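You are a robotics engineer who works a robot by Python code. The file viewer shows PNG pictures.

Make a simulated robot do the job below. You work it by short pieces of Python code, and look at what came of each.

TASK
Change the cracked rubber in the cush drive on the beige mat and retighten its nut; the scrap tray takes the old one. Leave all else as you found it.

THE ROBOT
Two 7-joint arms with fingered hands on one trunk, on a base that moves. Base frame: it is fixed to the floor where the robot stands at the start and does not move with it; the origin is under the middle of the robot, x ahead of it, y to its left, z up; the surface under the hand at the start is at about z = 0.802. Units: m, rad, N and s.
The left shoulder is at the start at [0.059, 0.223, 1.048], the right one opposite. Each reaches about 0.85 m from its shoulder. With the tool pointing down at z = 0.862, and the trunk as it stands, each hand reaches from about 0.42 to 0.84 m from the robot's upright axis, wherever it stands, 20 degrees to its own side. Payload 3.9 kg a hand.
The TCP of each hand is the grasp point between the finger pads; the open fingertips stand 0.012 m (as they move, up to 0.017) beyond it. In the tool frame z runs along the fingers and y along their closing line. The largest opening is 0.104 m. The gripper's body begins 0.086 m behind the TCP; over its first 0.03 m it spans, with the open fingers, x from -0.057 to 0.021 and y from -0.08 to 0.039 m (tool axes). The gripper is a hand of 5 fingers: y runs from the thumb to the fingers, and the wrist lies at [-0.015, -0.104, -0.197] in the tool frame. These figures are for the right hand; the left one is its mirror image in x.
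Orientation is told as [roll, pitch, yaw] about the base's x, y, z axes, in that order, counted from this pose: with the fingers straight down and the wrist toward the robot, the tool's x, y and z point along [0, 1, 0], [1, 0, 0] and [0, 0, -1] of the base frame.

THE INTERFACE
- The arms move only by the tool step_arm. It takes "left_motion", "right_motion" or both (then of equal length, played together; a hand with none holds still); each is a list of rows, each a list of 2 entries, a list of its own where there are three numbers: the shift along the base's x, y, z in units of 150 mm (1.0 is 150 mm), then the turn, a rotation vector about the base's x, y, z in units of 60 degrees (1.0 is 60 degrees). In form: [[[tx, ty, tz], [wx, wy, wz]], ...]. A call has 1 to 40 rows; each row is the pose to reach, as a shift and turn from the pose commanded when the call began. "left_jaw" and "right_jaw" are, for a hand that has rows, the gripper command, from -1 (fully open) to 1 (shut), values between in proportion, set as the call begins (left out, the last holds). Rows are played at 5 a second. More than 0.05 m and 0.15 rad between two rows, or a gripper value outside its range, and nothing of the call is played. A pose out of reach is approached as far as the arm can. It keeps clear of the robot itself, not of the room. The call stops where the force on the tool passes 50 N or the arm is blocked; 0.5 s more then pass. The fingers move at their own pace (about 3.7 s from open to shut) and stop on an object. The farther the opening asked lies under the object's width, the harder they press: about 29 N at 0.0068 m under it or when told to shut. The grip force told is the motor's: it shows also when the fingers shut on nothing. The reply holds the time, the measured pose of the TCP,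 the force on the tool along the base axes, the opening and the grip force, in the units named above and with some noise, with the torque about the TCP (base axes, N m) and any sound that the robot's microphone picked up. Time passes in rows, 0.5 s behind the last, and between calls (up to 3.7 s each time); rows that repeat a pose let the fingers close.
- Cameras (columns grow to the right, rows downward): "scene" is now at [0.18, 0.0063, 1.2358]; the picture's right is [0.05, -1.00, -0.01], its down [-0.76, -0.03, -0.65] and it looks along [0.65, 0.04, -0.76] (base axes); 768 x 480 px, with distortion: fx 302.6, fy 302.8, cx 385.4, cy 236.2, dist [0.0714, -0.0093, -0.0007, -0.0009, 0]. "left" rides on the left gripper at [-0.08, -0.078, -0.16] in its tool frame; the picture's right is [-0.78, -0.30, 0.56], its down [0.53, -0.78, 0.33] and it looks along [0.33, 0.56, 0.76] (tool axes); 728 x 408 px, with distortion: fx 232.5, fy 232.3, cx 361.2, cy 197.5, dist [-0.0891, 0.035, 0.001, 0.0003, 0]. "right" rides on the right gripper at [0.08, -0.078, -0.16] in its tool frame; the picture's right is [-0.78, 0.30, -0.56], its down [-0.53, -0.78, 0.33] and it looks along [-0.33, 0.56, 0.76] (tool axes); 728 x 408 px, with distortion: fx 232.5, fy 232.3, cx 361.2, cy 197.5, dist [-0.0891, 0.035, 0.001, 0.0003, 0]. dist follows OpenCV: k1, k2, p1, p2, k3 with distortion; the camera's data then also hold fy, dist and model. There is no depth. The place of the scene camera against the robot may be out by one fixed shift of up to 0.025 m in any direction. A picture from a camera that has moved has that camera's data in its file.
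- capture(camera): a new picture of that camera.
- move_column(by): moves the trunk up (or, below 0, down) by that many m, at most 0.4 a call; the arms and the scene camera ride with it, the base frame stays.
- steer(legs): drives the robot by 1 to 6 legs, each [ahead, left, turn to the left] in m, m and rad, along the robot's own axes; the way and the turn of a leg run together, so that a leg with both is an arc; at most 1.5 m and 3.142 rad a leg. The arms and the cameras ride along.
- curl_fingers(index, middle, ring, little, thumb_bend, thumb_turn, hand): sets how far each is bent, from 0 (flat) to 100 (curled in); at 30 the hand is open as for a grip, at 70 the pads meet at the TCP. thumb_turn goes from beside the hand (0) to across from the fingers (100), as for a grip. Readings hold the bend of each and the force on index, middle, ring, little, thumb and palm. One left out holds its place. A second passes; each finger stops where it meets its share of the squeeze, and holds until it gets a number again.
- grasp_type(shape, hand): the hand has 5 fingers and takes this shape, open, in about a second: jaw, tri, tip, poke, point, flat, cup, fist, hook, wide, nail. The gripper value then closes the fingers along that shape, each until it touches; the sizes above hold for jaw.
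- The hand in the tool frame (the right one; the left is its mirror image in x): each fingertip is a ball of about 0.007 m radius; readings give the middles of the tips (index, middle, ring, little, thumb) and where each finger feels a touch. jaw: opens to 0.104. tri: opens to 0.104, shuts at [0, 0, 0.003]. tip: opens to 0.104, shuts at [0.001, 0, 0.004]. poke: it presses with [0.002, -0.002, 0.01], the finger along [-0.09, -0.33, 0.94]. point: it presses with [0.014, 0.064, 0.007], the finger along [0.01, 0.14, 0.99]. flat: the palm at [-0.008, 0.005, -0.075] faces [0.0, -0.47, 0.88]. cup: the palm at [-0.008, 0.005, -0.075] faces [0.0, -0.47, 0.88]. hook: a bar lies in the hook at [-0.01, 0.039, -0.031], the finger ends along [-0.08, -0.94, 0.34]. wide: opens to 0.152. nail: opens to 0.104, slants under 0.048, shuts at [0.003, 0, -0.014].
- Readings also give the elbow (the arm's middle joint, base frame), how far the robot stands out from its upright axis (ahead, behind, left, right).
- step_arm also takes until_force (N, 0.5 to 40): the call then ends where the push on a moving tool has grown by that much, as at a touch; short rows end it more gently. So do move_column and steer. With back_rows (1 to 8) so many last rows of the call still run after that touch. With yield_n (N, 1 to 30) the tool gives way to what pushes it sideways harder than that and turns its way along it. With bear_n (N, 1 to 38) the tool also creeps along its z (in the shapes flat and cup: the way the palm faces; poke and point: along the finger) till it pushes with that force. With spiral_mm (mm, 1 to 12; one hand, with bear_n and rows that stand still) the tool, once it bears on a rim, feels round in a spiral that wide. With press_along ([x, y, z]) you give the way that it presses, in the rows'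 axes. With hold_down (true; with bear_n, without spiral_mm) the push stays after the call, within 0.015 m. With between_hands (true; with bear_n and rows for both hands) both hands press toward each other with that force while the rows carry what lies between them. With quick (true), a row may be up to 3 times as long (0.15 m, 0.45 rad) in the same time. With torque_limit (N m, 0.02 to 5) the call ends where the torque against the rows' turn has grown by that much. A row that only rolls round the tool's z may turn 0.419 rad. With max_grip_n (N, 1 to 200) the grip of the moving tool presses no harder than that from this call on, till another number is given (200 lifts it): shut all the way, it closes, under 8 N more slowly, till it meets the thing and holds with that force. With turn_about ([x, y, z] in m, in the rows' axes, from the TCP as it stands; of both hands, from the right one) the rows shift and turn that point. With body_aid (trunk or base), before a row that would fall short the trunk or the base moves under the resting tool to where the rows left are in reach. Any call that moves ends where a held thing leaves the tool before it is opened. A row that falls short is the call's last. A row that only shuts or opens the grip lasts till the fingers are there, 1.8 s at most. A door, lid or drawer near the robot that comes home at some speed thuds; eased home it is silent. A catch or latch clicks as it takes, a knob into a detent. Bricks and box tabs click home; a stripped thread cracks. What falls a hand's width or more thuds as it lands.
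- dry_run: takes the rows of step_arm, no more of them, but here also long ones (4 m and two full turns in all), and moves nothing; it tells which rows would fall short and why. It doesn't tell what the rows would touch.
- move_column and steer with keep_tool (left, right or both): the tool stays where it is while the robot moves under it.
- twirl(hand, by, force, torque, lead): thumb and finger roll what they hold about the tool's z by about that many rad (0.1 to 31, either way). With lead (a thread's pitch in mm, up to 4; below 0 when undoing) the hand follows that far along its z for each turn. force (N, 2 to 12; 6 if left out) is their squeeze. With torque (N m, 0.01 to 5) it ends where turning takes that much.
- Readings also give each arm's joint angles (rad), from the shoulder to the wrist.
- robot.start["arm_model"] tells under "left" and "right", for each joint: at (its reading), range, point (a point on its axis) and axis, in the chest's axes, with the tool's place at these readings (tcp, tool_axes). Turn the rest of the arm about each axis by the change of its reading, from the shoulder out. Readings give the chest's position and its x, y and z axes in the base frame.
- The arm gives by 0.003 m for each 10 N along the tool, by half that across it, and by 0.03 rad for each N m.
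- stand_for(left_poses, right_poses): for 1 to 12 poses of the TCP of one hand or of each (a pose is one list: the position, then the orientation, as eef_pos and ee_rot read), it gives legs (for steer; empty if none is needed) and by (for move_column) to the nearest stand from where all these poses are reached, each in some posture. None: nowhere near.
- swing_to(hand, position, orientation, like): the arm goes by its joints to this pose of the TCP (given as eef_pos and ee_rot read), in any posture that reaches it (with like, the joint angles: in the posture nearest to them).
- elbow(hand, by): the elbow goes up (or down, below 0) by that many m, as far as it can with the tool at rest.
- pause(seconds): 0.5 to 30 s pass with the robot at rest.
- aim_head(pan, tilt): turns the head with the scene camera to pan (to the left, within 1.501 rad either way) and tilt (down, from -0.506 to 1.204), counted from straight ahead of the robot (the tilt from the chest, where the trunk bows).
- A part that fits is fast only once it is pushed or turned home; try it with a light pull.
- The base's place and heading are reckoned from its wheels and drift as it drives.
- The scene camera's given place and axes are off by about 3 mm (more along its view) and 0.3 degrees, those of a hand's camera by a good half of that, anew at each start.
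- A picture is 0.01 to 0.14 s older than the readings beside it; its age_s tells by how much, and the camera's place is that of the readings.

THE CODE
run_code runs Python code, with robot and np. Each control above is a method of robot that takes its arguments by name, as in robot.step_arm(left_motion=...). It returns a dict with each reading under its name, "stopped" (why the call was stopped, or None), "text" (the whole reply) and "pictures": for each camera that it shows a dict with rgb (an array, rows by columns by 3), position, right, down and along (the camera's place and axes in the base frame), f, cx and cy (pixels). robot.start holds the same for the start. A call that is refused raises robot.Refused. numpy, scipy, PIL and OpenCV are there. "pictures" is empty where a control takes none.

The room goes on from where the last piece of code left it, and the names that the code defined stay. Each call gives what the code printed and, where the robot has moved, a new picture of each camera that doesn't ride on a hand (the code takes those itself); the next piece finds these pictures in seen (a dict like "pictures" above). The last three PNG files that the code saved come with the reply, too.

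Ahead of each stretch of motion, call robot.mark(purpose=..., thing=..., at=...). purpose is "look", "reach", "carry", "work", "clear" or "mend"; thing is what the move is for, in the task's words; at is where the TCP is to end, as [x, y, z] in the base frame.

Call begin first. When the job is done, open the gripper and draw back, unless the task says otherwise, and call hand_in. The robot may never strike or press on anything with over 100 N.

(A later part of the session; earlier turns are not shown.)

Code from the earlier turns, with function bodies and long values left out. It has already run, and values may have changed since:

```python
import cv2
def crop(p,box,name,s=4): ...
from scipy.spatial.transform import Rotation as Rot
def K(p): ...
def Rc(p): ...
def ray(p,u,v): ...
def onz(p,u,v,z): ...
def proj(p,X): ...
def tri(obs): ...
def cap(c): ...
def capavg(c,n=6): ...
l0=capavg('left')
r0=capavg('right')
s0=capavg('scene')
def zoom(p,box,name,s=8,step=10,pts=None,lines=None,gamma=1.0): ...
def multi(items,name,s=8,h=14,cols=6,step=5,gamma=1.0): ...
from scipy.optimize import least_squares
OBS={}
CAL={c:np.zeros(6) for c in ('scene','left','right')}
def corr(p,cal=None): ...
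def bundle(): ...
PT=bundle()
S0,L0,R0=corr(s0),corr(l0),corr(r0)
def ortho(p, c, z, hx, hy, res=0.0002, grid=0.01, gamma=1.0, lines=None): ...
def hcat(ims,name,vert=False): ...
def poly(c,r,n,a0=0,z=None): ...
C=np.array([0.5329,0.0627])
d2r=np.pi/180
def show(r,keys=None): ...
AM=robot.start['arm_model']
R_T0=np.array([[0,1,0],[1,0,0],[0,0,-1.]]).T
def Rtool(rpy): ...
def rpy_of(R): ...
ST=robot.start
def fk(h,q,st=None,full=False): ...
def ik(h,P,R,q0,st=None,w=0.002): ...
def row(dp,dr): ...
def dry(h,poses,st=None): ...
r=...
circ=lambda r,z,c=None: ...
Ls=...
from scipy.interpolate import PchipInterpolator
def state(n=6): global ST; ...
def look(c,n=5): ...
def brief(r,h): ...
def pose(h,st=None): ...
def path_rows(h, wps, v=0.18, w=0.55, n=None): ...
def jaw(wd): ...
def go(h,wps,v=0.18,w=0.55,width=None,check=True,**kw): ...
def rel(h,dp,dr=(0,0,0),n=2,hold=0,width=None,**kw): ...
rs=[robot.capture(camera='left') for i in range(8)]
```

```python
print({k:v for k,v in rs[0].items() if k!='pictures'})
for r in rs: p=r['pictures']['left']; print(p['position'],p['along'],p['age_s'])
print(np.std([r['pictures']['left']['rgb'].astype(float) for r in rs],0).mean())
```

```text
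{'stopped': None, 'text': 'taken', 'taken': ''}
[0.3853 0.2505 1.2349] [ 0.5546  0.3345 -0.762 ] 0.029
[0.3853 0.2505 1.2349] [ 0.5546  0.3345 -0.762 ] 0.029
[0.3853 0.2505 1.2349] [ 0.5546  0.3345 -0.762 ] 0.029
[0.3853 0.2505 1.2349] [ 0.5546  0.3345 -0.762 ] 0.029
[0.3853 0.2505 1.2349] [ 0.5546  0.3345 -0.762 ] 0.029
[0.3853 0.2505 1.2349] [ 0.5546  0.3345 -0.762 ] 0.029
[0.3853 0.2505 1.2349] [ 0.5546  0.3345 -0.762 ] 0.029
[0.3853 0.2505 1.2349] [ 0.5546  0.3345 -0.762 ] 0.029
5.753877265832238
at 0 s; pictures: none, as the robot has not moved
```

```python
LOG={'left':[],'right':[]}
def state(r):
    global ST
    ST={k:v for k,v in r.items() if k!='pictures'}
    for h in LOG:
        p=cap(h); ST[h+'_cam']=(np.array(p['position']),Rot.from_matrix(Rc(p)).as_matrix())
        R=Rtool(ST[h+'_ee_rot']); LOG[h].append(np.r_[R.T@(p['position']-np.array(ST[h+'_eef_pos'])),Rot.from_matrix(R.T@ST[h+'_cam'][1]).as_rotvec()])
def go(h,wps,v=0.18,w=0.55,width=None,check=True,**kw):
    rows=path_rows(h,wps,v,w)
    if check:
        d=robot.dry_run(**{h+'_motion':rows})
        if 'every row is in reach' not in d['text']: print(d['text']); raise RuntimeError('reach')
    a={h+'_motion':rows}
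    if width is not None: a[h+'_jaw']=jaw(width)
    r=robot.step_arm(**a,**kw); brief(r,h); state(r); return r
def rel(h,dp,dr=(0,0,0),n=2,hold=0,width=None,**kw):
    rows=[row(np.array(dp)*i/n,np.array(dr)*d2r*i/n) for i in range(1,n+1)]; rows+=[rows[-1]]*hold
    a={h+'_motion':rows}
    if width is not None: a[h+'_jaw']=jaw(width)
    r=robot.step_arm(**a,**kw); brief(r,h); state(r); return r
state(robot.start); HOME={h:pose(h) for h in ('left','right')}
robot.mark(purpose='reach',thing='spanner',at=[0.396,0.067,0.821])
r=go('left',[[0.392,0.13,0.96,0,0,-7],[0.388,0.068,0.87,0,0,-8.7]],width=0.045)
print(r['text'])
L1=look('left');R1=look('right');S1=look('scene')
crop(L1,(0,0,728,408),'l.png',2);crop(R1,(0,0,728,408),'r.png',2)
print(np.round(LOG['left'],4),np.round(LOG['right'],4)); print(R1['raw']['position'],S1['raw']['position'])
```

```text
t 3.5 left pos [0.387, 0.0697, 0.8691] rot [0.06, 0.29, -8.71] F [-0.5, -0.3, 0.3] M [0.01, -0.02, -0.02] w 0.0449 g 0.1 ff [0.0, 0.0, 0.1, 0.1, 0.1, 0.0] stop None
    {"left joints allow a turn about the tool's z of": [4.363, -1.396]}
time_s: 3.5
left_eef_pos: [0.387, 0.0697, 0.8691]
left_ee_rot: [0.001, 0.005, -0.152]
left_force: [-0.5, -0.3, 0.3]
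left_moment: [0.01, -0.02, -0.02]
left_width: 0.0449
left_gripper_force: 0.1
left_shape: jaw
left_bend: [53.0, 53.0, 53.0, 53.0, 53.0, 100.0]
left_finger forces: [0.0, 0.0, 0.1, 0.1, 0.1, 0.0]
left_fingertips: [[-0.0058, 0.0288, 0.0039], [0.011, 0.0304, 0.0033], [0.0268, 0.0295, 0.0002], [0.0421, 0.0318, -0.0116], [0.0001, -0.0306, 0.0034]]
left_joint angles: [1.632, 0.607, -1.375, 2.426, 0.96, -1.751, 1.548]
left_elbow: [0.336, 0.3959, 1.0201]
right_eef_pos: [0.4583, -0.161, 1.0709]
right_ee_rot: [-0.001, 0.003, 0.0]
right_force: [-0.4, -0.4, -0.7]
right_moment: [0.01, -0.01, 0.02]
right_width: 0.1038
right_gripper_force: 0.0
right_shape: jaw
right_bend: [30.0, 30.0, 30.0, 30.0, 30.0, 97.0]
right_finger forces: [0.0, 0.0, 0.1, 0.0, 0.0, 0.0]
right_fingertips: [[0.0063, 0.0576, 0.0029], [-0.0107, 0.0597, 0.004], [-0.0285, 0.0589, 0.0004], [-0.0428, 0.0565, -0.0189], [-0.0003, -0.059, 0.0024]]
right_joint angles: [1.862, 0.684, -0.908, 2.016, -1.827, 2.007, -2.002]
right_elbow: [0.3185, -0.4156, 1.0911]
left joints allow a turn about the tool's z of: [4.363, -1.396]
trunk travel left (down, up): [-0.172, 0.219]
robot x, y, heading: [-0.0011, -0.0012, -0.0]
stands out: [0.534, 0.425, 0.461, 0.495]
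chest position: [0.0212, 0.0005, 1.0535]
chest axes: [[0.985, 0.0, -0.1725], [0.0, 1.0, 0.0002], [0.1725, -0.0002, 0.985]]
head pan, tilt: [0.051, 0.684]
[[-0.0795 -0.0779 -0.1603 -0.6751 -0.6686 -2.5065]
 [-0.0823 -0.0772 -0.1606 -0.6756 -0.6721 -2.5044]] [[ 0.081  -0.0767 -0.159  -0.674   0.6748  2.5077]
 [ 0.0809 -0.0775 -0.1602 -0.6757  0.6738  2.5072]]
[ 0.3813 -0.0799  1.2313] [0.18   0.0051 1.2359]
at 3 s; pictures: scene, l.png, r.png
```

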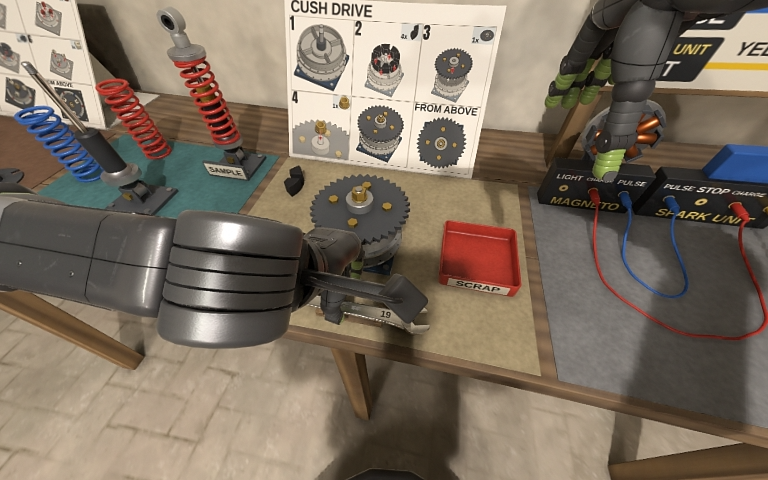

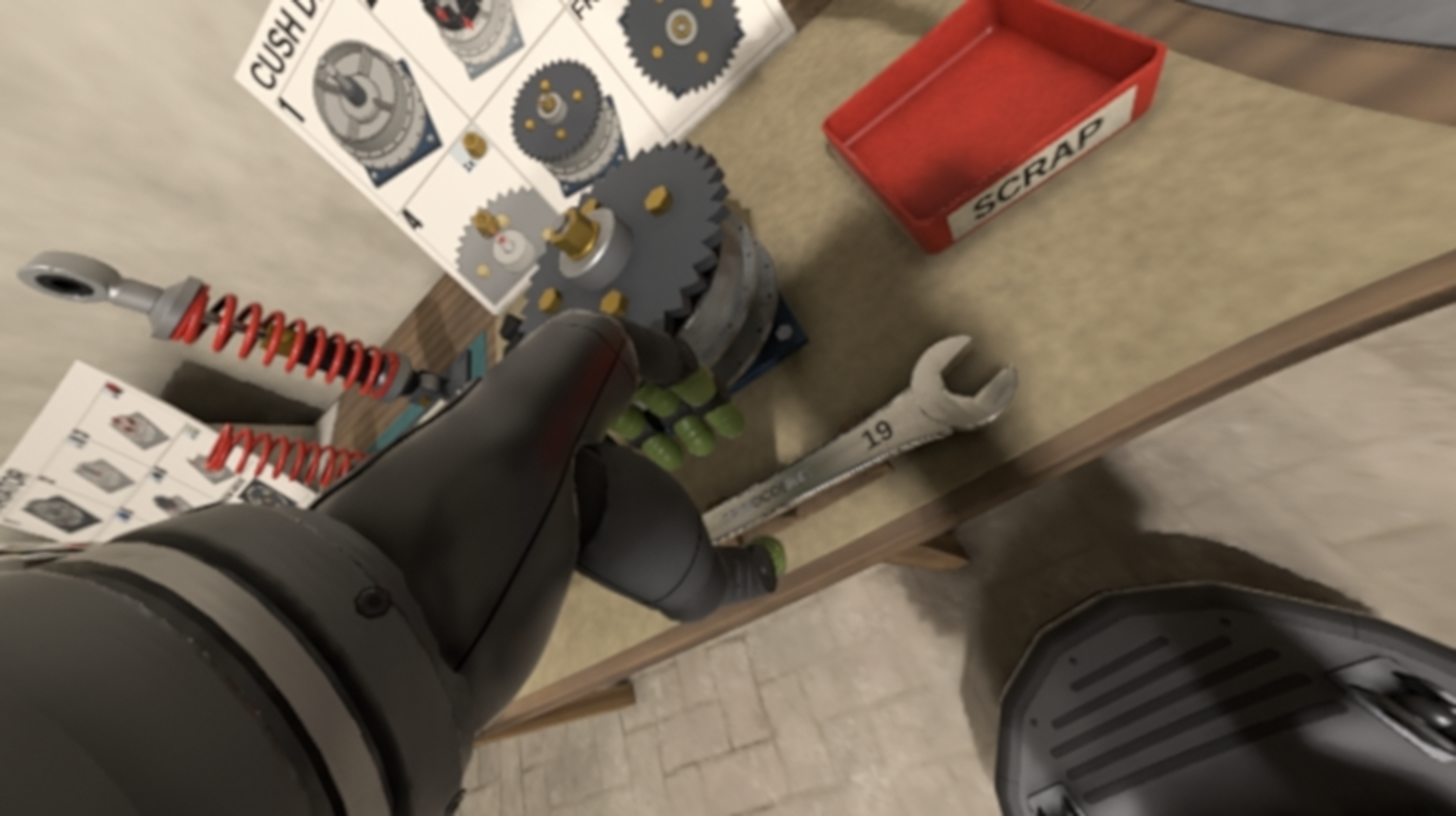

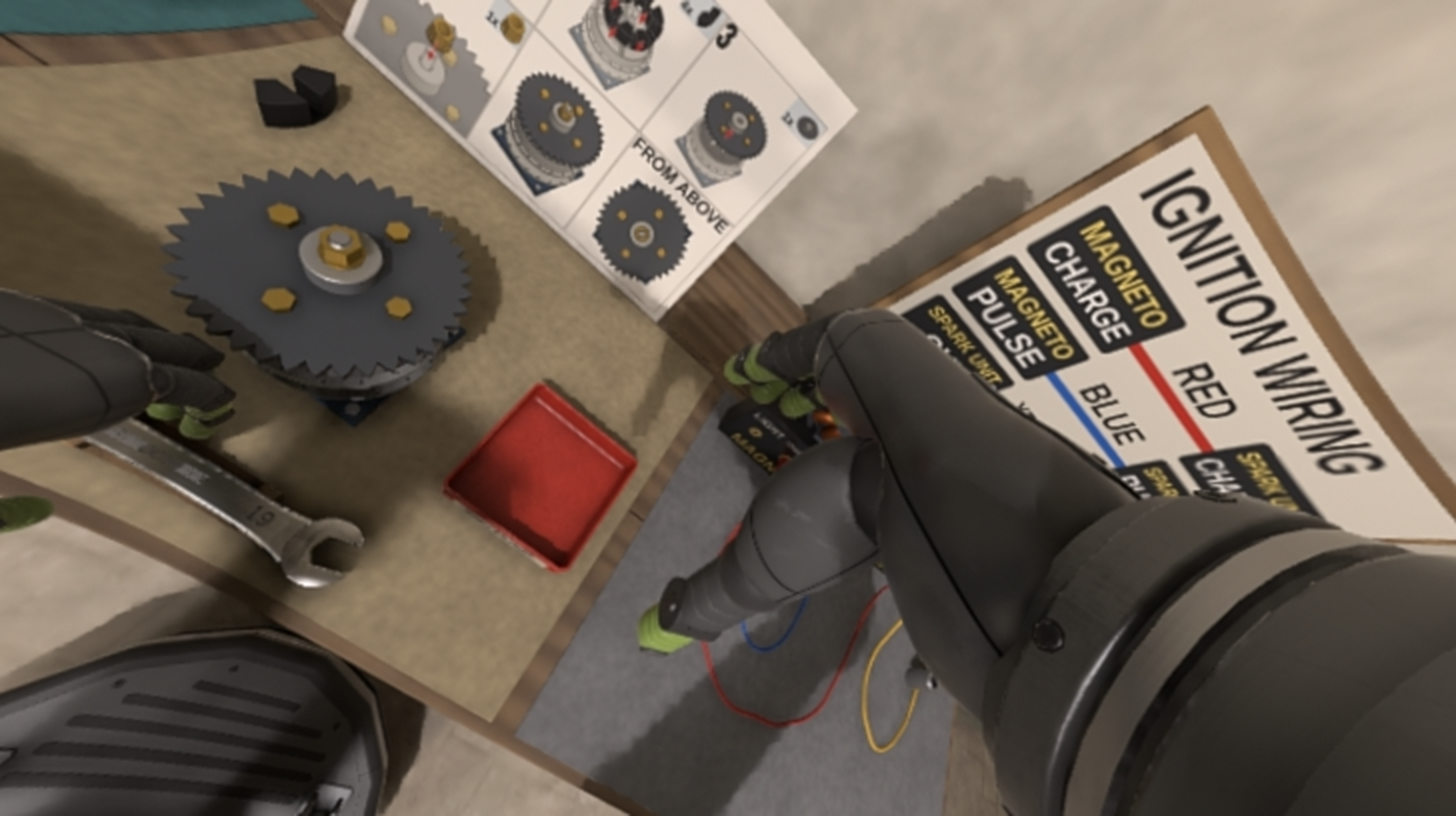

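```python
pts=np.array(list(PT.values()))
zoom(L1,(250,80,410,190),'a.png',9,pts=pts,lines=Ls[1:3]+Ls[5:])
zoom(L1,(340,155,520,290),'b.png',8,pts=pts,gamma=0.7)
zoom(R1,(0,75,250,310),'c.png',5,pts=pts,gamma=0.7)
```

```text
at 3 s; pictures: a.png, b.png, c.png
```

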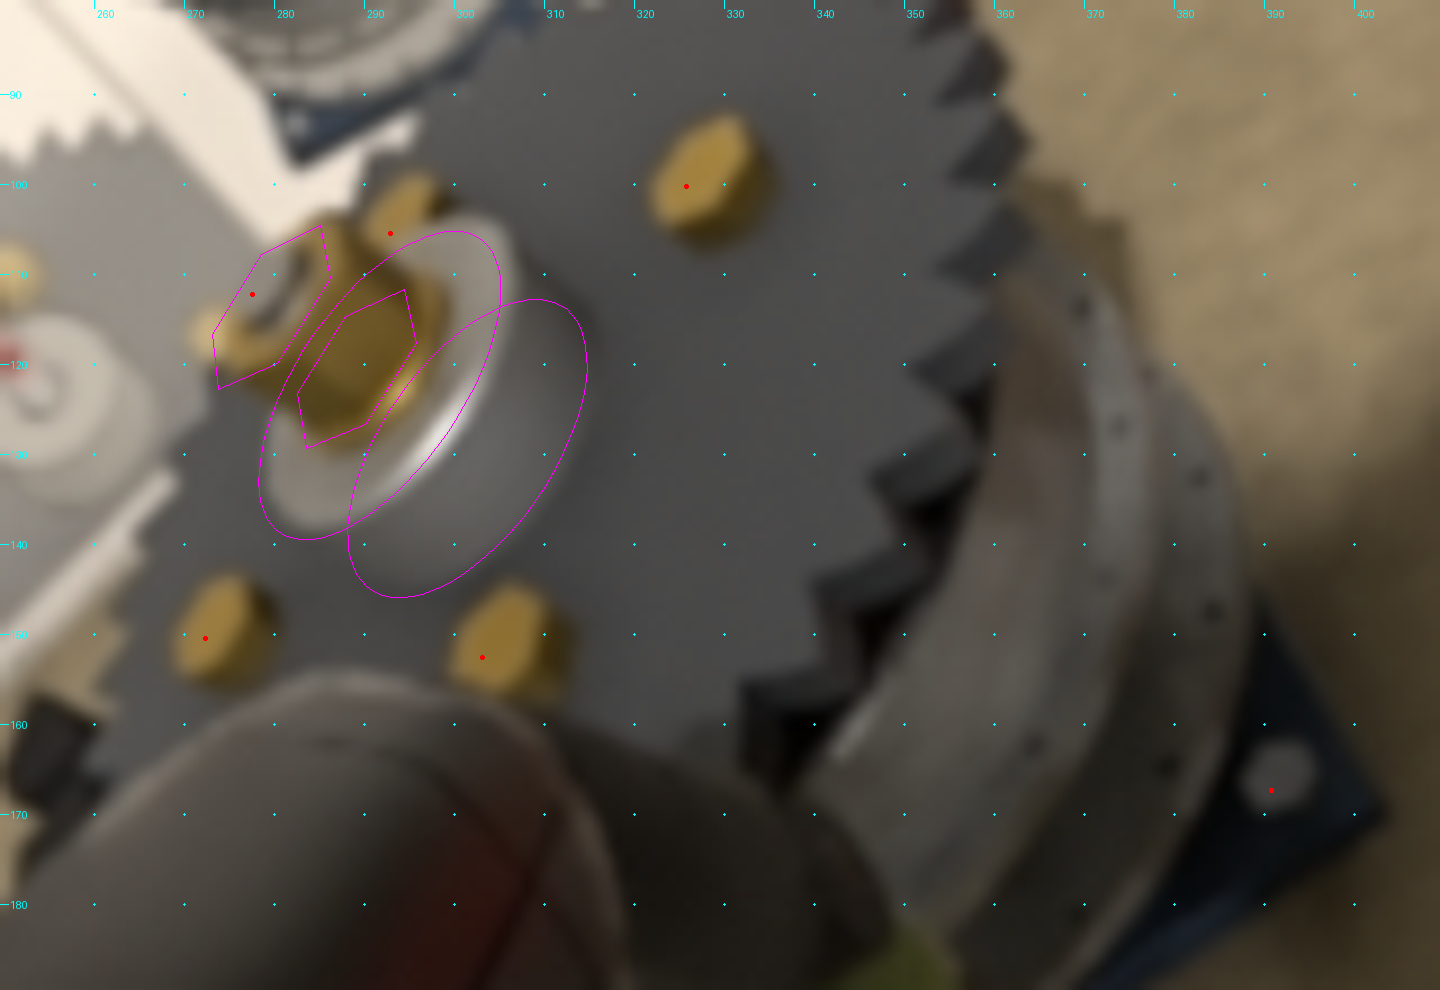

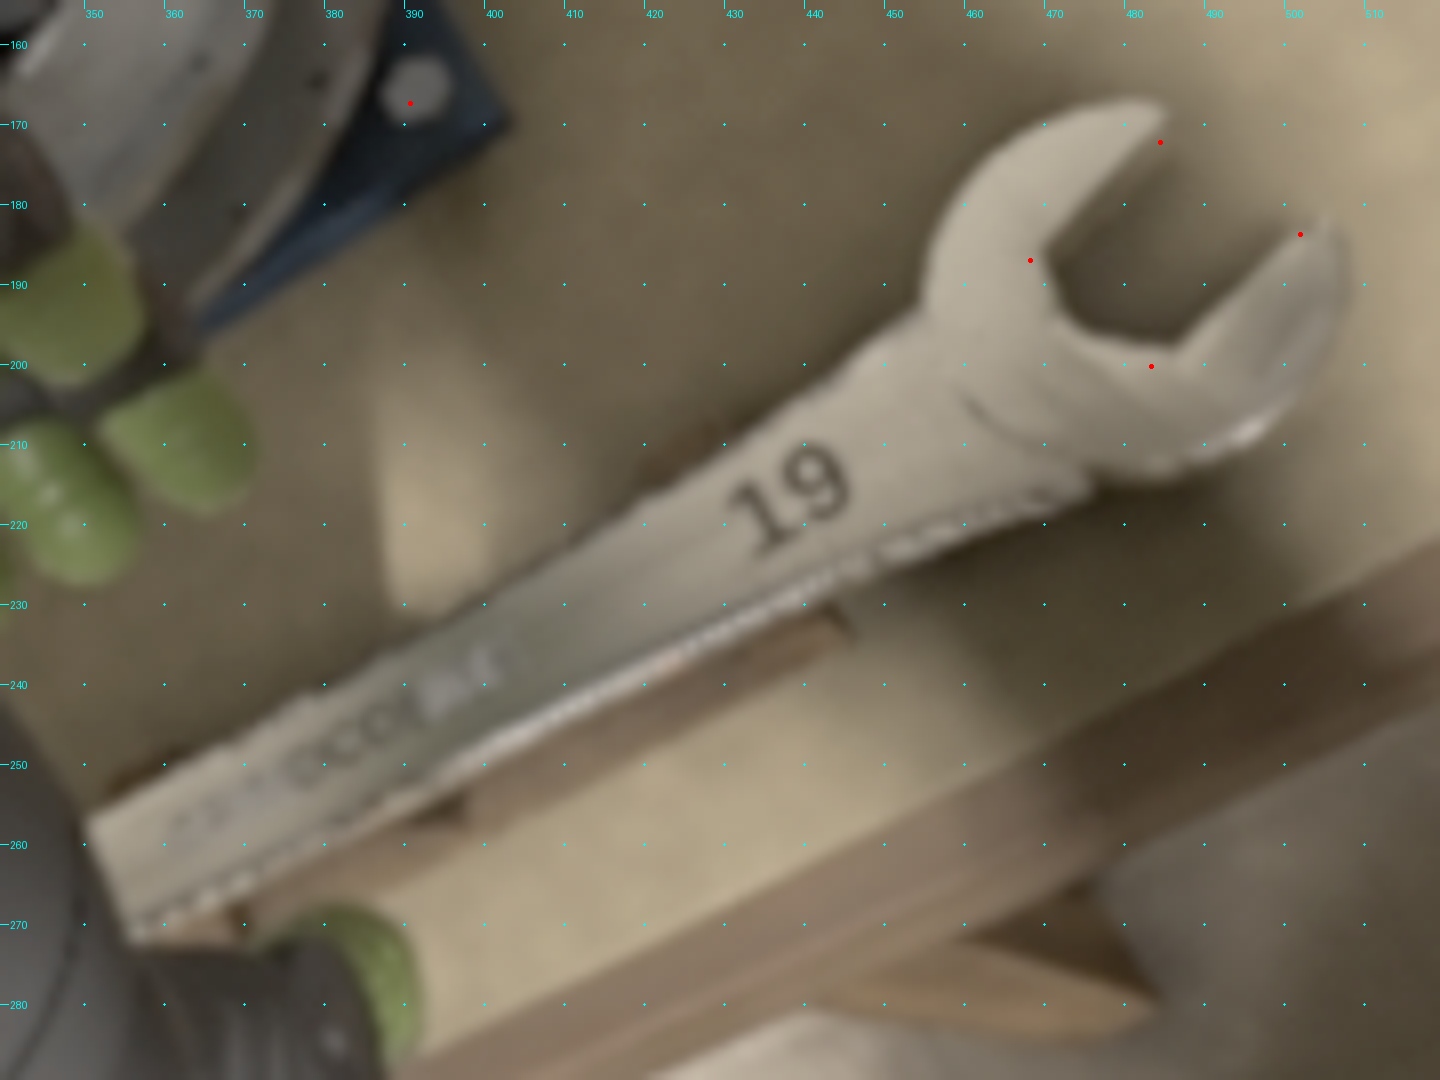

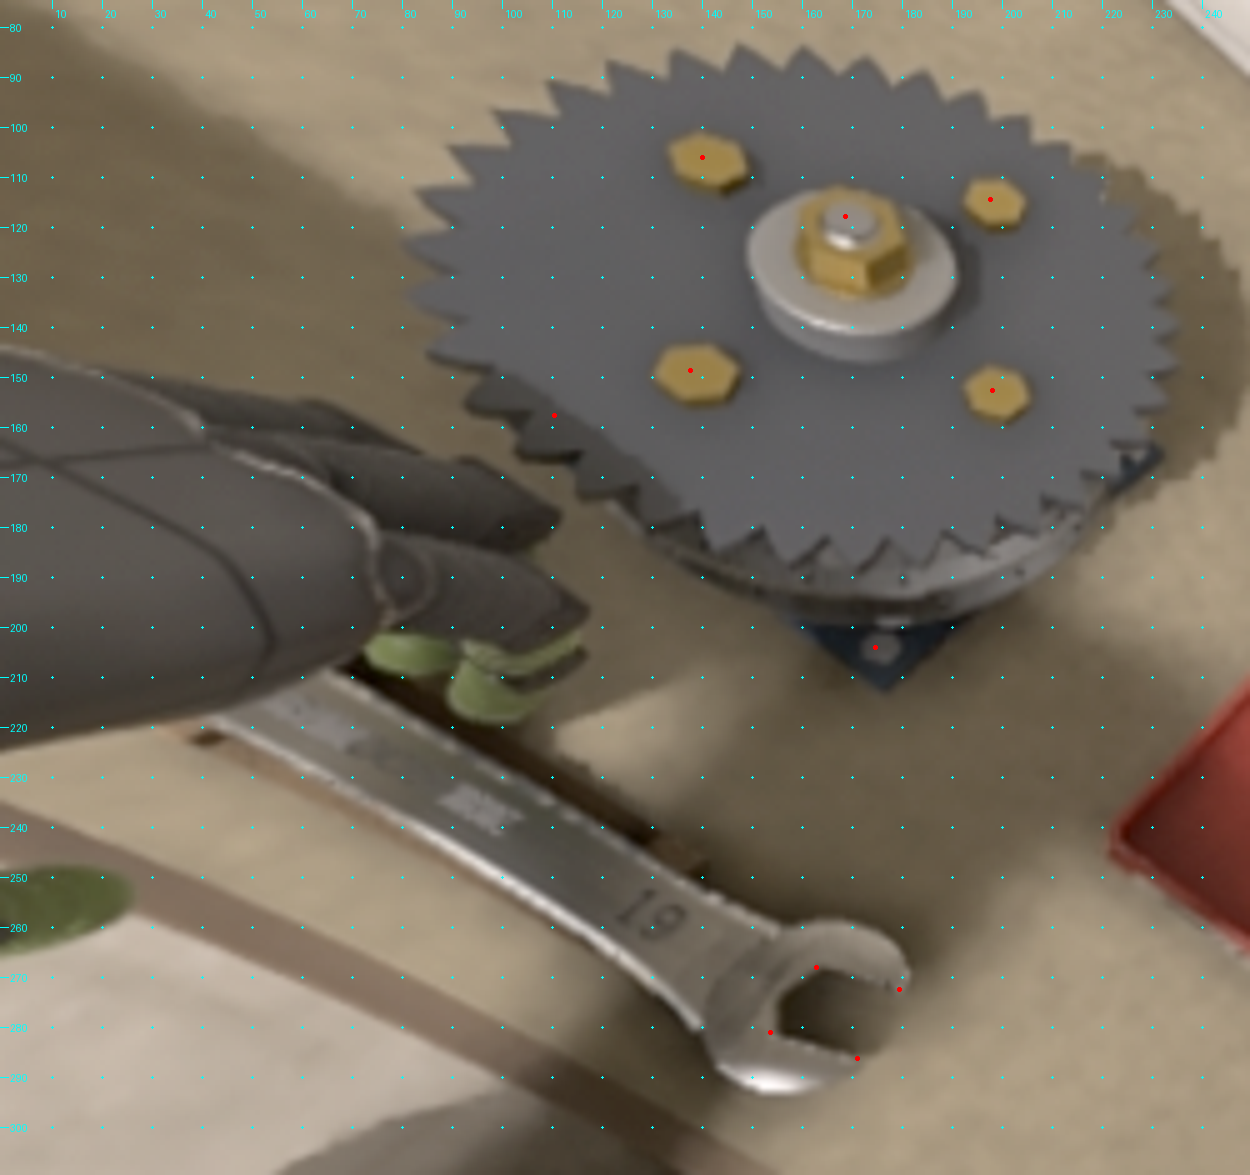

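```python
l1=L1['raw']
for n,uv in dict(b_right=(327.5,98.5),b_left=(273.4,149),b_near=(304.6,151),b_stud=(278.3,111.2),plR=(391.3,165.5),jaw1=(469.5,186),jaw2=(486.3,198.3),jaw3=(485.7,168.5),jaw4=(505,181)).items(): OBS[n].append((l1,*uv))
OBS['nine']=[(s0,387.9,313.6),(r0,135,258.3),(l1,441.3,213.7)]
OBS['blk']=[(s0,322.0,312.3),(r0,38.5,223.4),(l1,367.8,270.8)]
def bundle(verbose=True):
    names=list(OBS); X0=np.array([tri([(corr(p),u,v) for p,u,v in OBS[n]])[0] for n in names])
    cams=['scene','left','right']; pics={id(p):p for n in names for p,u,v in OBS[n]}; ids=list(pics); m=len(ids)
    by={i:[(k,u,v) for k,n in enumerate(names) for p,u,v in OBS[n] if id(p)==i] for i in ids}
    def res(x,out=None):
        cal={c:x[6*i:6*i+6] for i,c in enumerate(cams)}; zt=x[18]; D=x[19:19+6*m].reshape(-1,6); X=x[19+6*m:].reshape(-1,3); r=[]
        for i,d in zip(ids,D):
            q=corr(pics[i],cal); q['position']=q['position']+d[:3]; q['right'],q['down'],q['along']=(Rot.from_rotvec(d[3:]).as_matrix()@Rc(q)).T
            b=np.array(by[i]); e=proj(q,X[b[:,0].astype(int)])-b[:,1:]; r+=list(e.ravel()/0.35)
            if out is not None: out[i]=q
        r+=[(Xn[2]-zt)/0.0003 for n,Xn in zip(names,X) if n.startswith('m_')]
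        r.append((zt-0.8025)/0.001); r+=list((D/([0.0006]*3+[0.001]*3)).ravel())
        r+=list(cal['scene']/([0.012]*3+[0.004]*3))
        for c in cams[1:]: r+=list(cal[c]/([0.0013]*3+[0.003]*3))
        return np.array(r)
    s=least_squares(res,np.r_[CAL['scene'],CAL['left'],CAL['right'],0.802,np.zeros(6*m),X0.ravel()],x_scale=0.001,loss='soft_l1')
    for i,c in enumerate(cams): CAL[c]=s.x[6*i:6*i+6]; print(c,CAL[c].round(4))
    out={};res(s.x,out); print('zt',s.x[18],'cost',s.cost,len(s.fun)); print(s.x[19:19+6*m].reshape(-1,6).round(4))
    PT=dict(zip(names,s.x[19+6*m:].reshape(-1,3)))
    if verbose:
        for n in names: print(n,PT[n].round(4),[list((proj(out[id(p)],PT[n])[0]-[u,v]).round(1)) for p,u,v in OBS[n]])
    return PT,out
PT,OUT=bundle()
S0,L0,R0,L1=[OUT[id(p)] for p in (s0,l0,r0,l1)]
g=lambda p:cv2.cvtColor(p['rgb'],cv2.COLOR_RGB2GRAY).astype(np.float32)
print('scene shift',cv2.phaseCorrelate(g(S0)[160:224,320:520],g(S1)[160:224,320:520]),proj(S1,PT['b_far'])-proj(corr(s0),PT['b_far']))
hcat([ortho(q,(0.395,0.065),0.8215,0.04,0.135,0.0002,gamma=0.8) for q in (S0,L1,R0)],'a.png',True)
```

```text
scene [ 0.0062 -0.0046 -0.0098 -0.0043 -0.0003  0.0009]
left [-0.0009  0.0001  0.0016  0.0001 -0.0007 -0.0006]
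right [ 0.001   0.0028 -0.0008  0.0014 -0.0006 -0.0038]
zt 0.8024253291701126 cost 27.737558924321295 175
[[ 0.     -0.     -0.      0.      0.0002 -0.    ]
 [ 0.0003 -0.0003  0.     -0.0004 -0.0003  0.0001]
 [-0.0002 -0.0002  0.0001 -0.0001  0.      0.0003]
 [-0.0001  0.0007 -0.0001  0.0005  0.0001 -0.    ]]
b_far [0.5753 0.0553 0.9023] [[-0.1, 0.0], [-0.0, -0.1], [-0.0, 0.1]]
b_left [0.5391 0.1043 0.9025] [[0.0, -0.1], [-0.1, -0.2], [-0.1, 0.3], [-0.0, 0.0]]
b_near [0.4898 0.0684 0.9028] [[-0.0, 0.1], [-0.0, 0.1], [0.0, 0.1], [-0.1, -0.0]]
b_right [0.5259 0.0192 0.9025] [[-0.1, 0.1], [0.1, 0.1], [0.3, 0.0], [-0.2, 0.0]]
b_stud [0.5326 0.062  0.9294] [[-0.3, 0.2], [-0.0, -0.0], [-0.2, -0.2], [0.3, -0.5]]
m_FL [0.401  0.3252 0.8024] [[-0.4, -0.0], [0.2, -0.3]]
m_t1 [0.4041 0.345  0.8024] [[0.0, -0.1], [0.0, 0.1]]
m_t2 [0.7888 0.2864 0.8024] [[-0.0, 0.3], [-0.1, -0.2]]
m_FR [ 0.3209 -0.1888  0.8024] [[-0.2, -0.0], [0.2, 0.2]]
m_g [ 0.317  -0.2092  0.8025] [[0.2, 0.1], [-0.2, -0.4]]
m_BR [ 0.7057 -0.2487  0.8024] [[0.2, 0.2], [-0.1, -0.3]]
postL [0.7907 0.2531 0.8103] [[0.2, -0.1], [0.1, 0.5], [0.0, -0.1]]
postR [ 0.7251 -0.1552  0.8006] [[-0.2, -0.1], [0.1, 0.2]]
bush [0.514  0.4041 0.8271] [[-0.1, 0.1], [0.0, -0.1]]
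plL [0.4896 0.1203 0.8143] [[-0.1, 0.1], [0.0, -0.1]]
plR [0.4734 0.0192 0.8147] [[-0.1, -0.3], [-0.1, -0.1], [0.3, 0.0]]
ring [0.4124 0.1682 0.8245] [[0.2, -0.2], [-0.0, 0.2]]
jaw1 [ 0.3906 -0.0245  0.82  ] [[-0.8, 0.1], [-0.0, -0.1], [0.2, -0.2]]
jaw2 [ 0.3721 -0.0265  0.8205] [[0.1, 0.2], [0.1, 0.4], [-0.4, -0.1]]
jaw3 [ 0.3935 -0.0451  0.8199] [[0.1, -1.1], [-0.0, -0.1], [0.2, 0.2]]
jaw4 [ 0.3739 -0.0475  0.8199] [[0.2, -0.1], [0.1, 0.5], [-0.3, 0.1]]
nine [0.388  0.0114 0.8175] [[0.3, 0.2], [0.0, 0.1], [-0.4, 0.0]]
blk [0.3887 0.1078 0.8139] [[0.8, -0.4], [-0.1, -0.5], [0.3, 0.9]]
scene shift ((-0.37070734046022835, -0.010830854915752752), 0.9656362739205361) [[0.08204546 0.34780343]]
at 3 s; pictures: a.png
```

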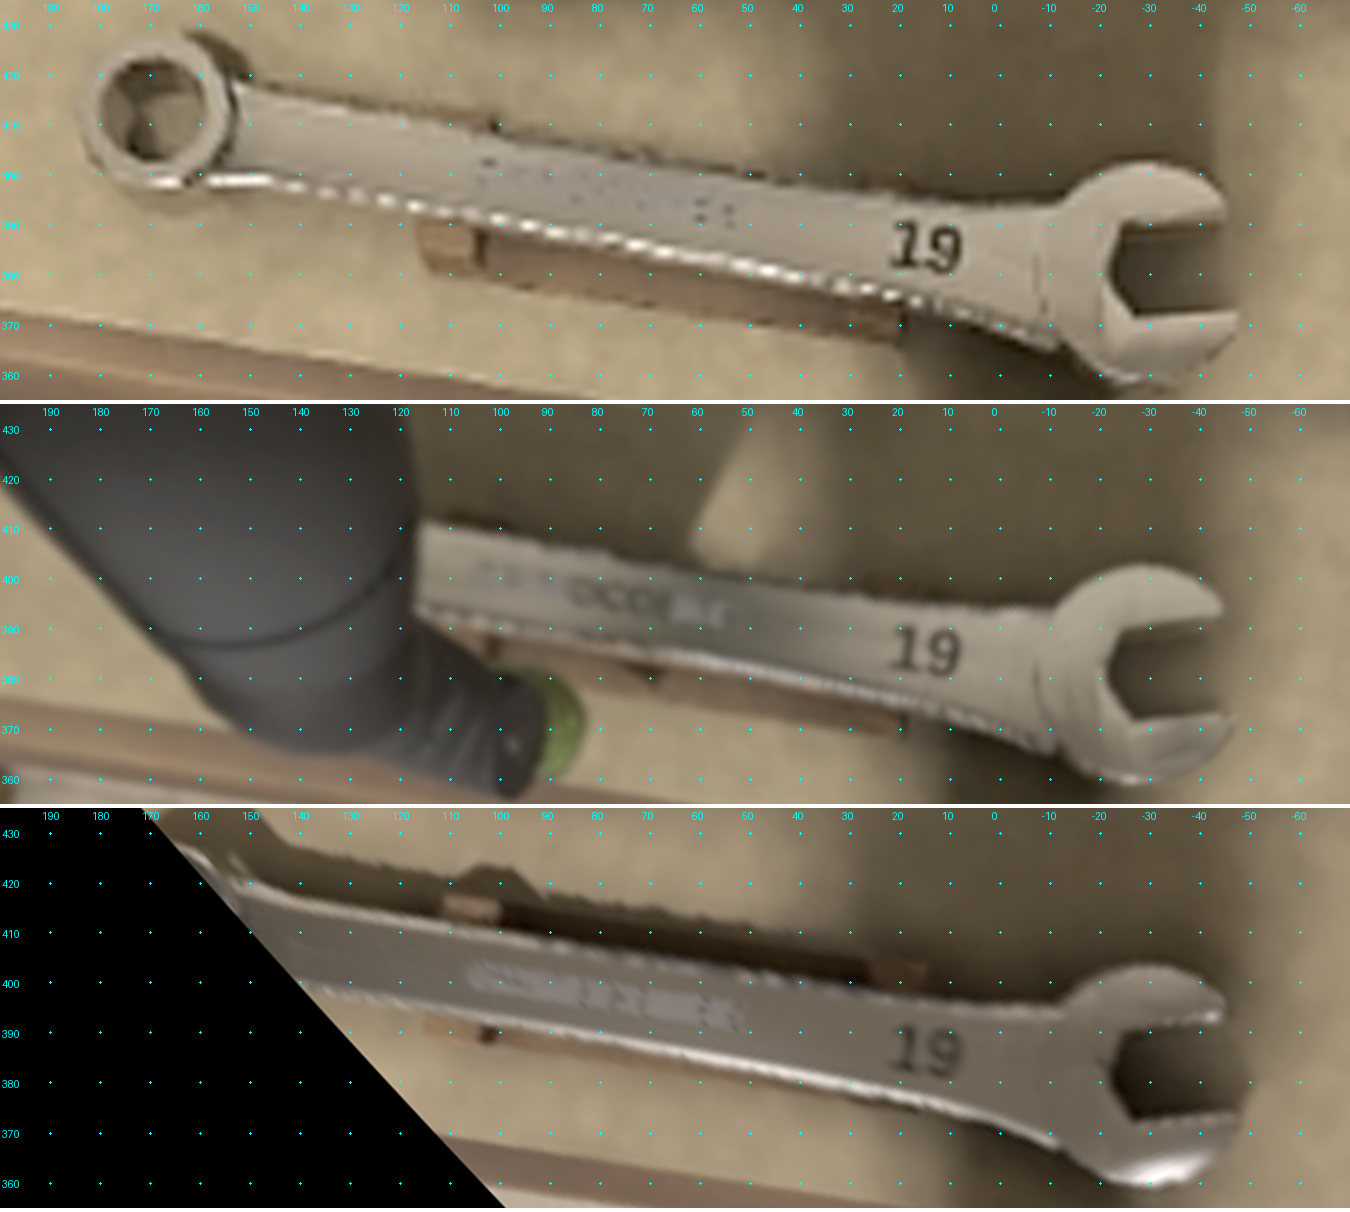

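```python
C=np.array([0.5325,0.0618])
CAMT={'left':np.array([-0.0805,-0.0778,-0.160]),'right':np.array([0.0805,-0.0778,-0.160])}
def pose(h,st=None):
    st=st or ST; e=np.array(st[h+'_ee_rot'],float); p=np.array(st[h+'_eef_pos'],float)
    pc=st[h+'_cam'][0]-Rtool(e)@CAMT[h]
    return (p+pc)/2,e
print(pose('left'))
r=go('left',[[0.3915,0.0675,0.842,0,0,-8.7],[0.3963,0.067,0.8187,0,0,-8.7]],v=0.06,width=0.038,until_force=4)
print(pose('left'))
L2=look('left');R2=look('right')
zoom(L2,(320,150,600,320),'a.png',5,gamma=0.7); zoom(R2,(0,120,250,310),'b.png',5,gamma=0.7)
```

```text
(array([0.3871624 , 0.06878554, 0.86939679]), array([ 0.001,  0.005, -0.152]))
t 5.9 left pos [0.3963, 0.068, 0.8217] rot [0.11, -0.17, -8.65] F [0.2, -0.4, -0.6] M [-0.03, -0.02, -0.01] w 0.0369 g 0.0 ff [0.1, 0.1, 0.0, 0.0, 0.1, 0.1] stop None
    {"left joints allow a turn about the tool's z of": [4.363, -1.396]}
(array([0.39647296, 0.06726246, 0.82074772]), array([ 0.002, -0.003, -0.151]))
at 6 s; pictures: scene, a.png, b.png
```

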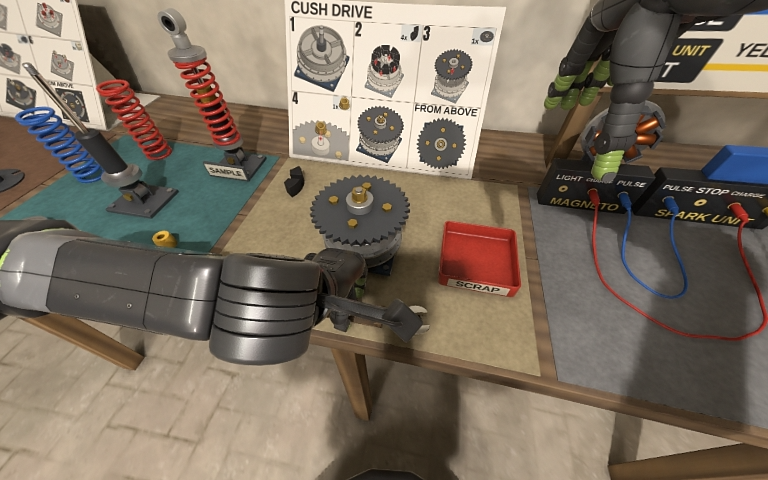

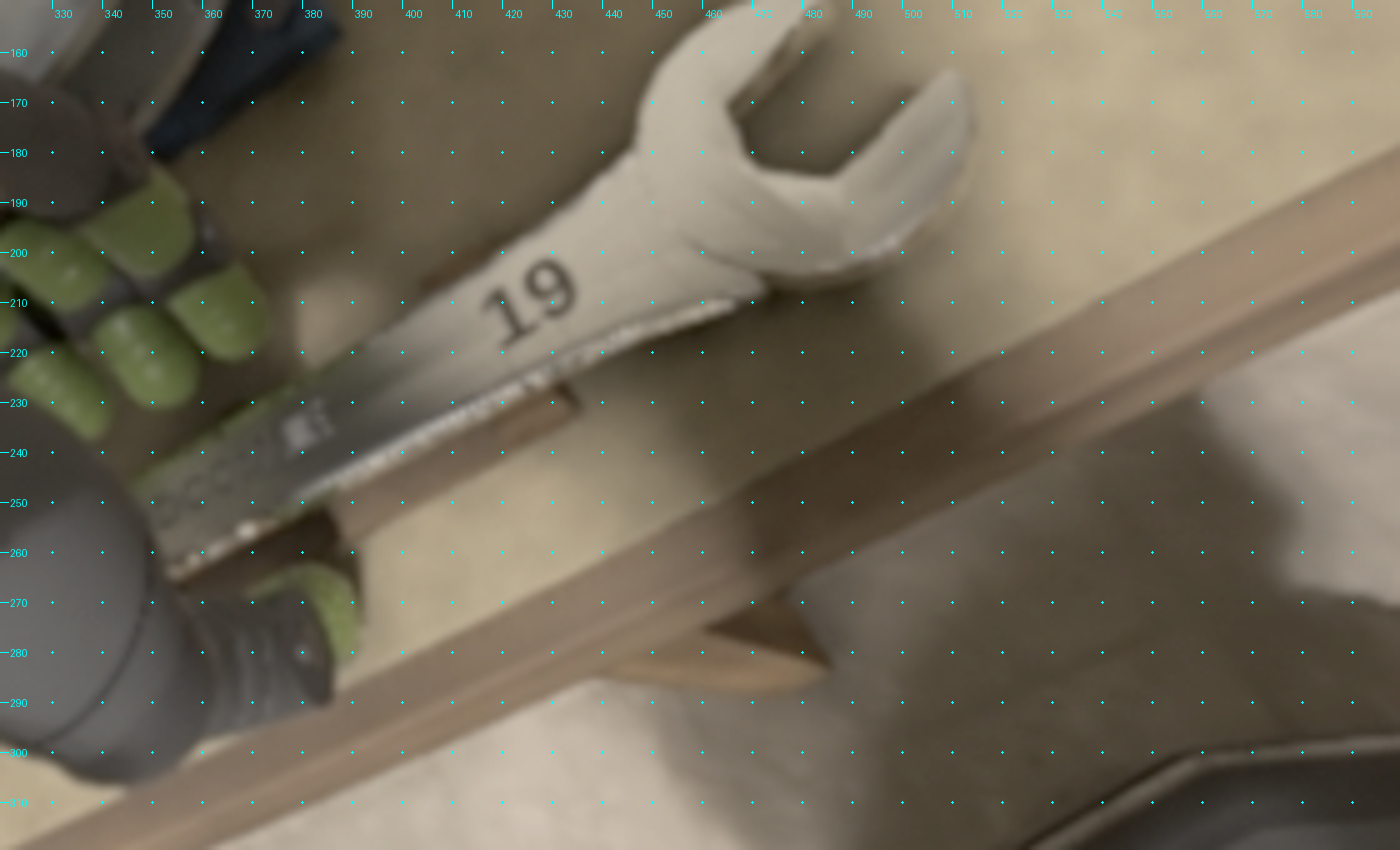

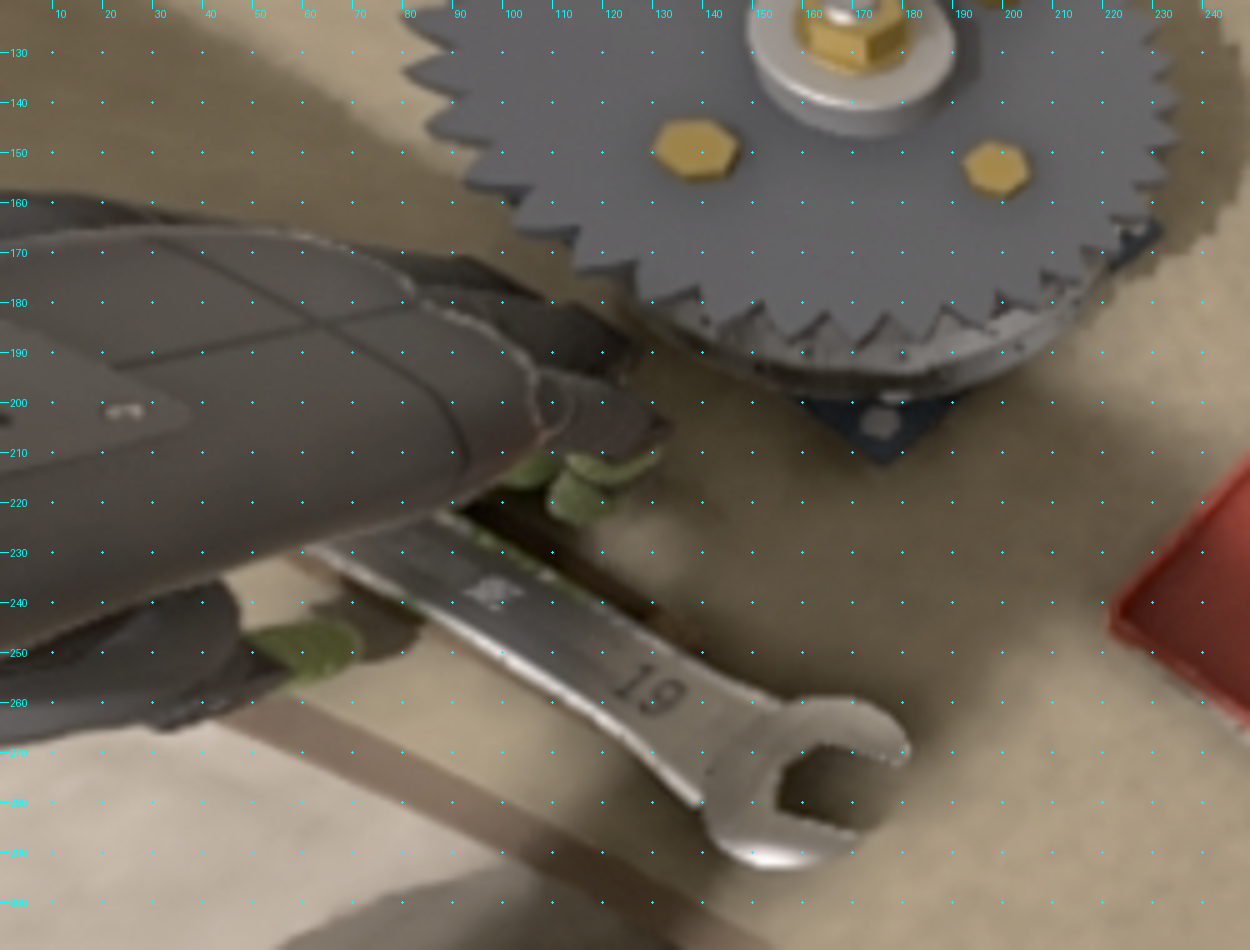

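```python
def refine(P,obs,sp=0.0008,sr=0.001):
    X=np.array([o[0] for o in obs]);uv=np.array([o[1] for o in obs],float)
    def mk(d):
        q=dict(P);q['position']=P['position']+d[:3]; q['right'],q['down'],q['along']=(Rot.from_rotvec(d[3:]).as_matrix()@Rc(P)).T; return q
    s=least_squares(lambda d:np.r_[(proj(mk(d),X)-uv).ravel()/0.35,d[:3]/sp,d[3:]/sr],np.zeros(6),x_scale=0.001)
    print('refine',s.x.round(4),(s.fun[:-6]*0.35).round(1)); return mk(s.x)
o=dict(jaw1=(465,170.3),jaw2=(486.3,184.6),jaw4=(509.8,163),nine=(429.5,207))
L2r=refine(L2,[(PT[k],v) for k,v in o.items()])
p,e=pose('left'); print(ST['left_cam'][0]-Rtool(e)@CAMT['left'],ST['left_fingertips'])
def tips(h):
    p,e=pose(h); return p+np.array(ST[h+'_fingertips'])@Rtool(e).T
def balls(P,T,r=0.007):
    out=[]
    for t in T:
        d=t-P['position'];d/=np.linalg.norm(d);a=np.cross(d,[0,0,1.]);a/=np.linalg.norm(a);b=np.cross(d,a)
        out.append([t+r*(a*np.cos(x)+b*np.sin(x)) for x in np.linspace(0,2*np.pi,25)])
    return out
print(tips('left').round(4))
zoom(L2,(300,180,440,310),'a.png',7,gamma=0.7,lines=balls(L2,tips('left'))); zoom(R2,(30,170,170,280),'b.png',7,gamma=0.7,lines=balls(R2,tips('left')))
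```

```text
refine [ 0.0007  0.0011  0.0001  0.0004 -0.0003 -0.0003] [ 0.2  0.1 -0.5  0.7  0.4 -0.  -0.2 -0.9]
[0.39664591 0.06652492 0.81979544] [[-0.0061, 0.0258, 0.0044], [0.011, 0.0263, 0.004], [0.0265, 0.0277, -0.0005], [0.042, 0.0293, -0.0114], [-0.0005, -0.0272, 0.0025]]
[[0.4211 0.0574 0.8164]
 [0.4241 0.0742 0.8168]
 [0.4278 0.0893 0.8214]
 [0.4317 0.1044 0.8323]
 [0.3695 0.0709 0.8182]]
at 6 s; pictures: a.png, b.png
```

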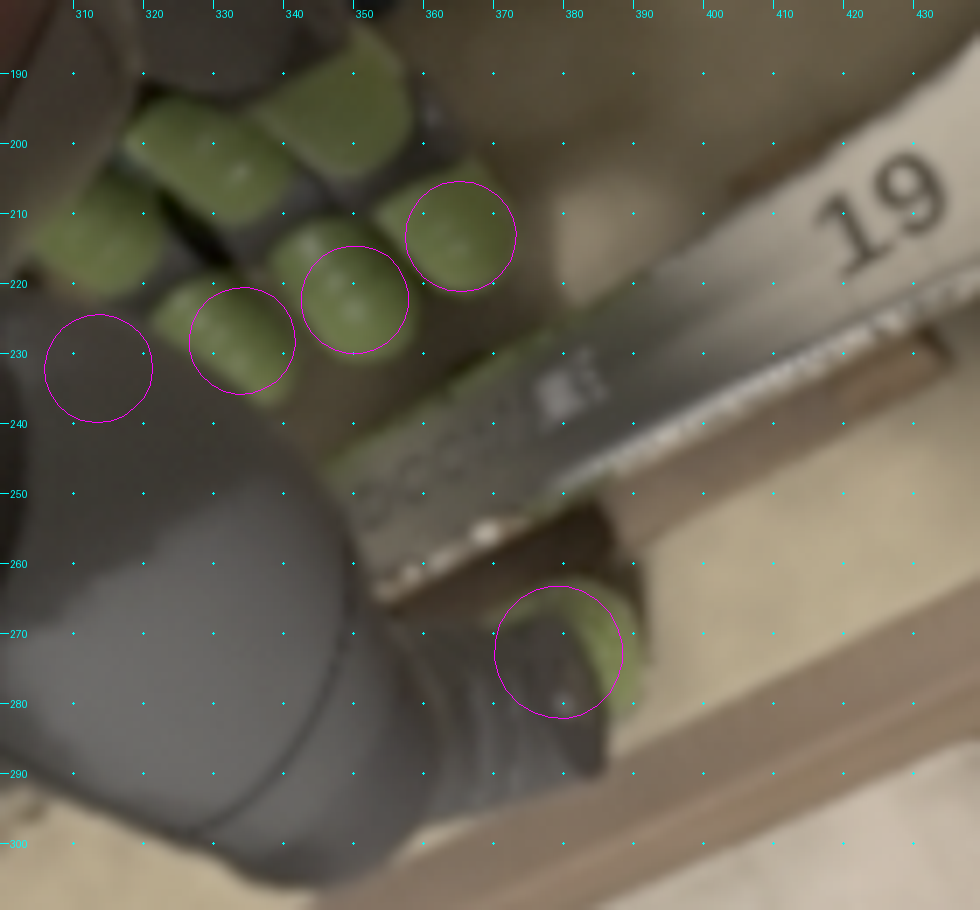

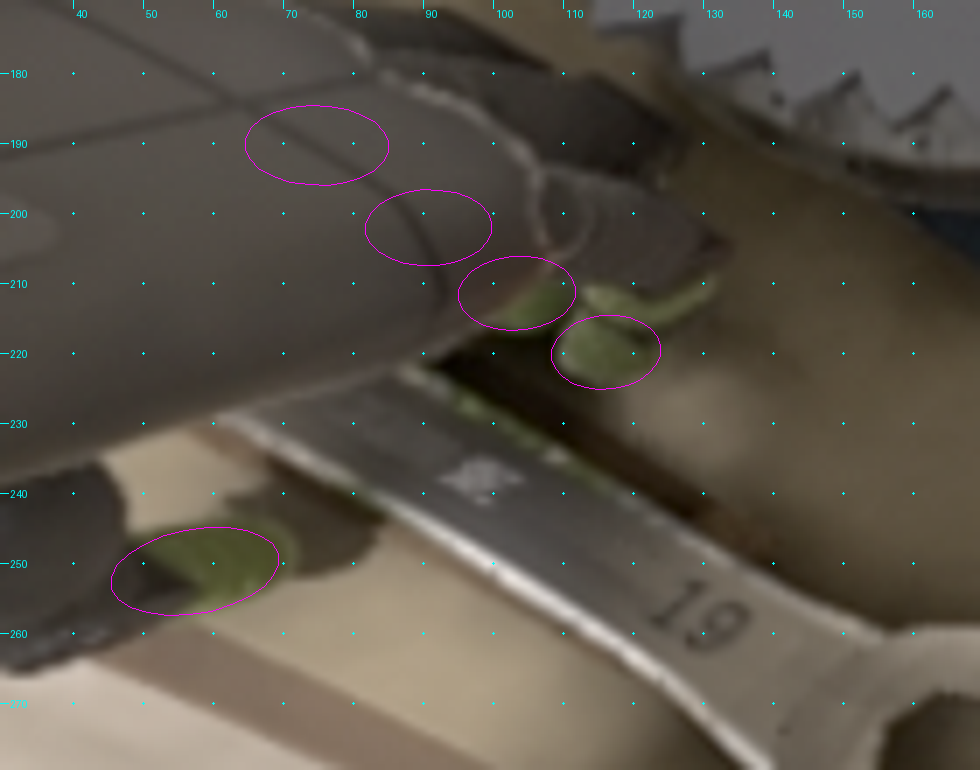

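```python
r=rel('left',[0,0,-0.0016],n=1,hold=6,width=0)
print(r['left_fingertips'],r['left_bend'])
SP_GRASP=pose('left'); print(SP_GRASP)
L3=look('left');R3=look('right')
zoom(L3,(300,130,560,320),'a.png',5,gamma=0.7,pts=[PT[k] for k in ('jaw1','jaw2','jaw3','jaw4','nine')]); zoom(R3,(0,150,250,310),'b.png',5,gamma=0.7,pts=[PT[k] for k in ('jaw1','jaw2','jaw3','jaw4','nine')])
```

```text
t 7.8 left pos [0.3969, 0.067, 0.8193] rot [0.11, -0.23, -8.65] F [0.4, 0.4, 1.6] M [0.03, 0.02, -0.02] w 0.0113 g 29.4 ff [17.8, 6.4, 4.7, 0.0, 29.1, 0.0] stop None
    {'left_mean force': [0.02, 0.01, 0.08], 'left_touch': [[-0.0128, 0.0082, 0.0037], [0.0113, 0.0076, 0.0034], [0.0268, 0.0082, 0.0011], None, [-0.0013, -0.0123, 0.0027]], 'right_mean force': [0.18, 0.11, -0.04], "left joints allow a turn about the tool's z of": [4.363, -1.396]}
[[-0.0131, 0.0117, 0.0045], [0.0111, 0.013, 0.0026], [0.0268, 0.0118, 0.0002], [0.043, 0.0104, -0.0121], [-0.0015, -0.0158, 0.0035]] [65.0, 66.0, 67.0, 69.0, 63.0, 100.0]
(array([0.39670183, 0.06700046, 0.8193369 ]), array([ 0.002, -0.004, -0.151]))
at 8 s; pictures: scene, a.png, b.png
```

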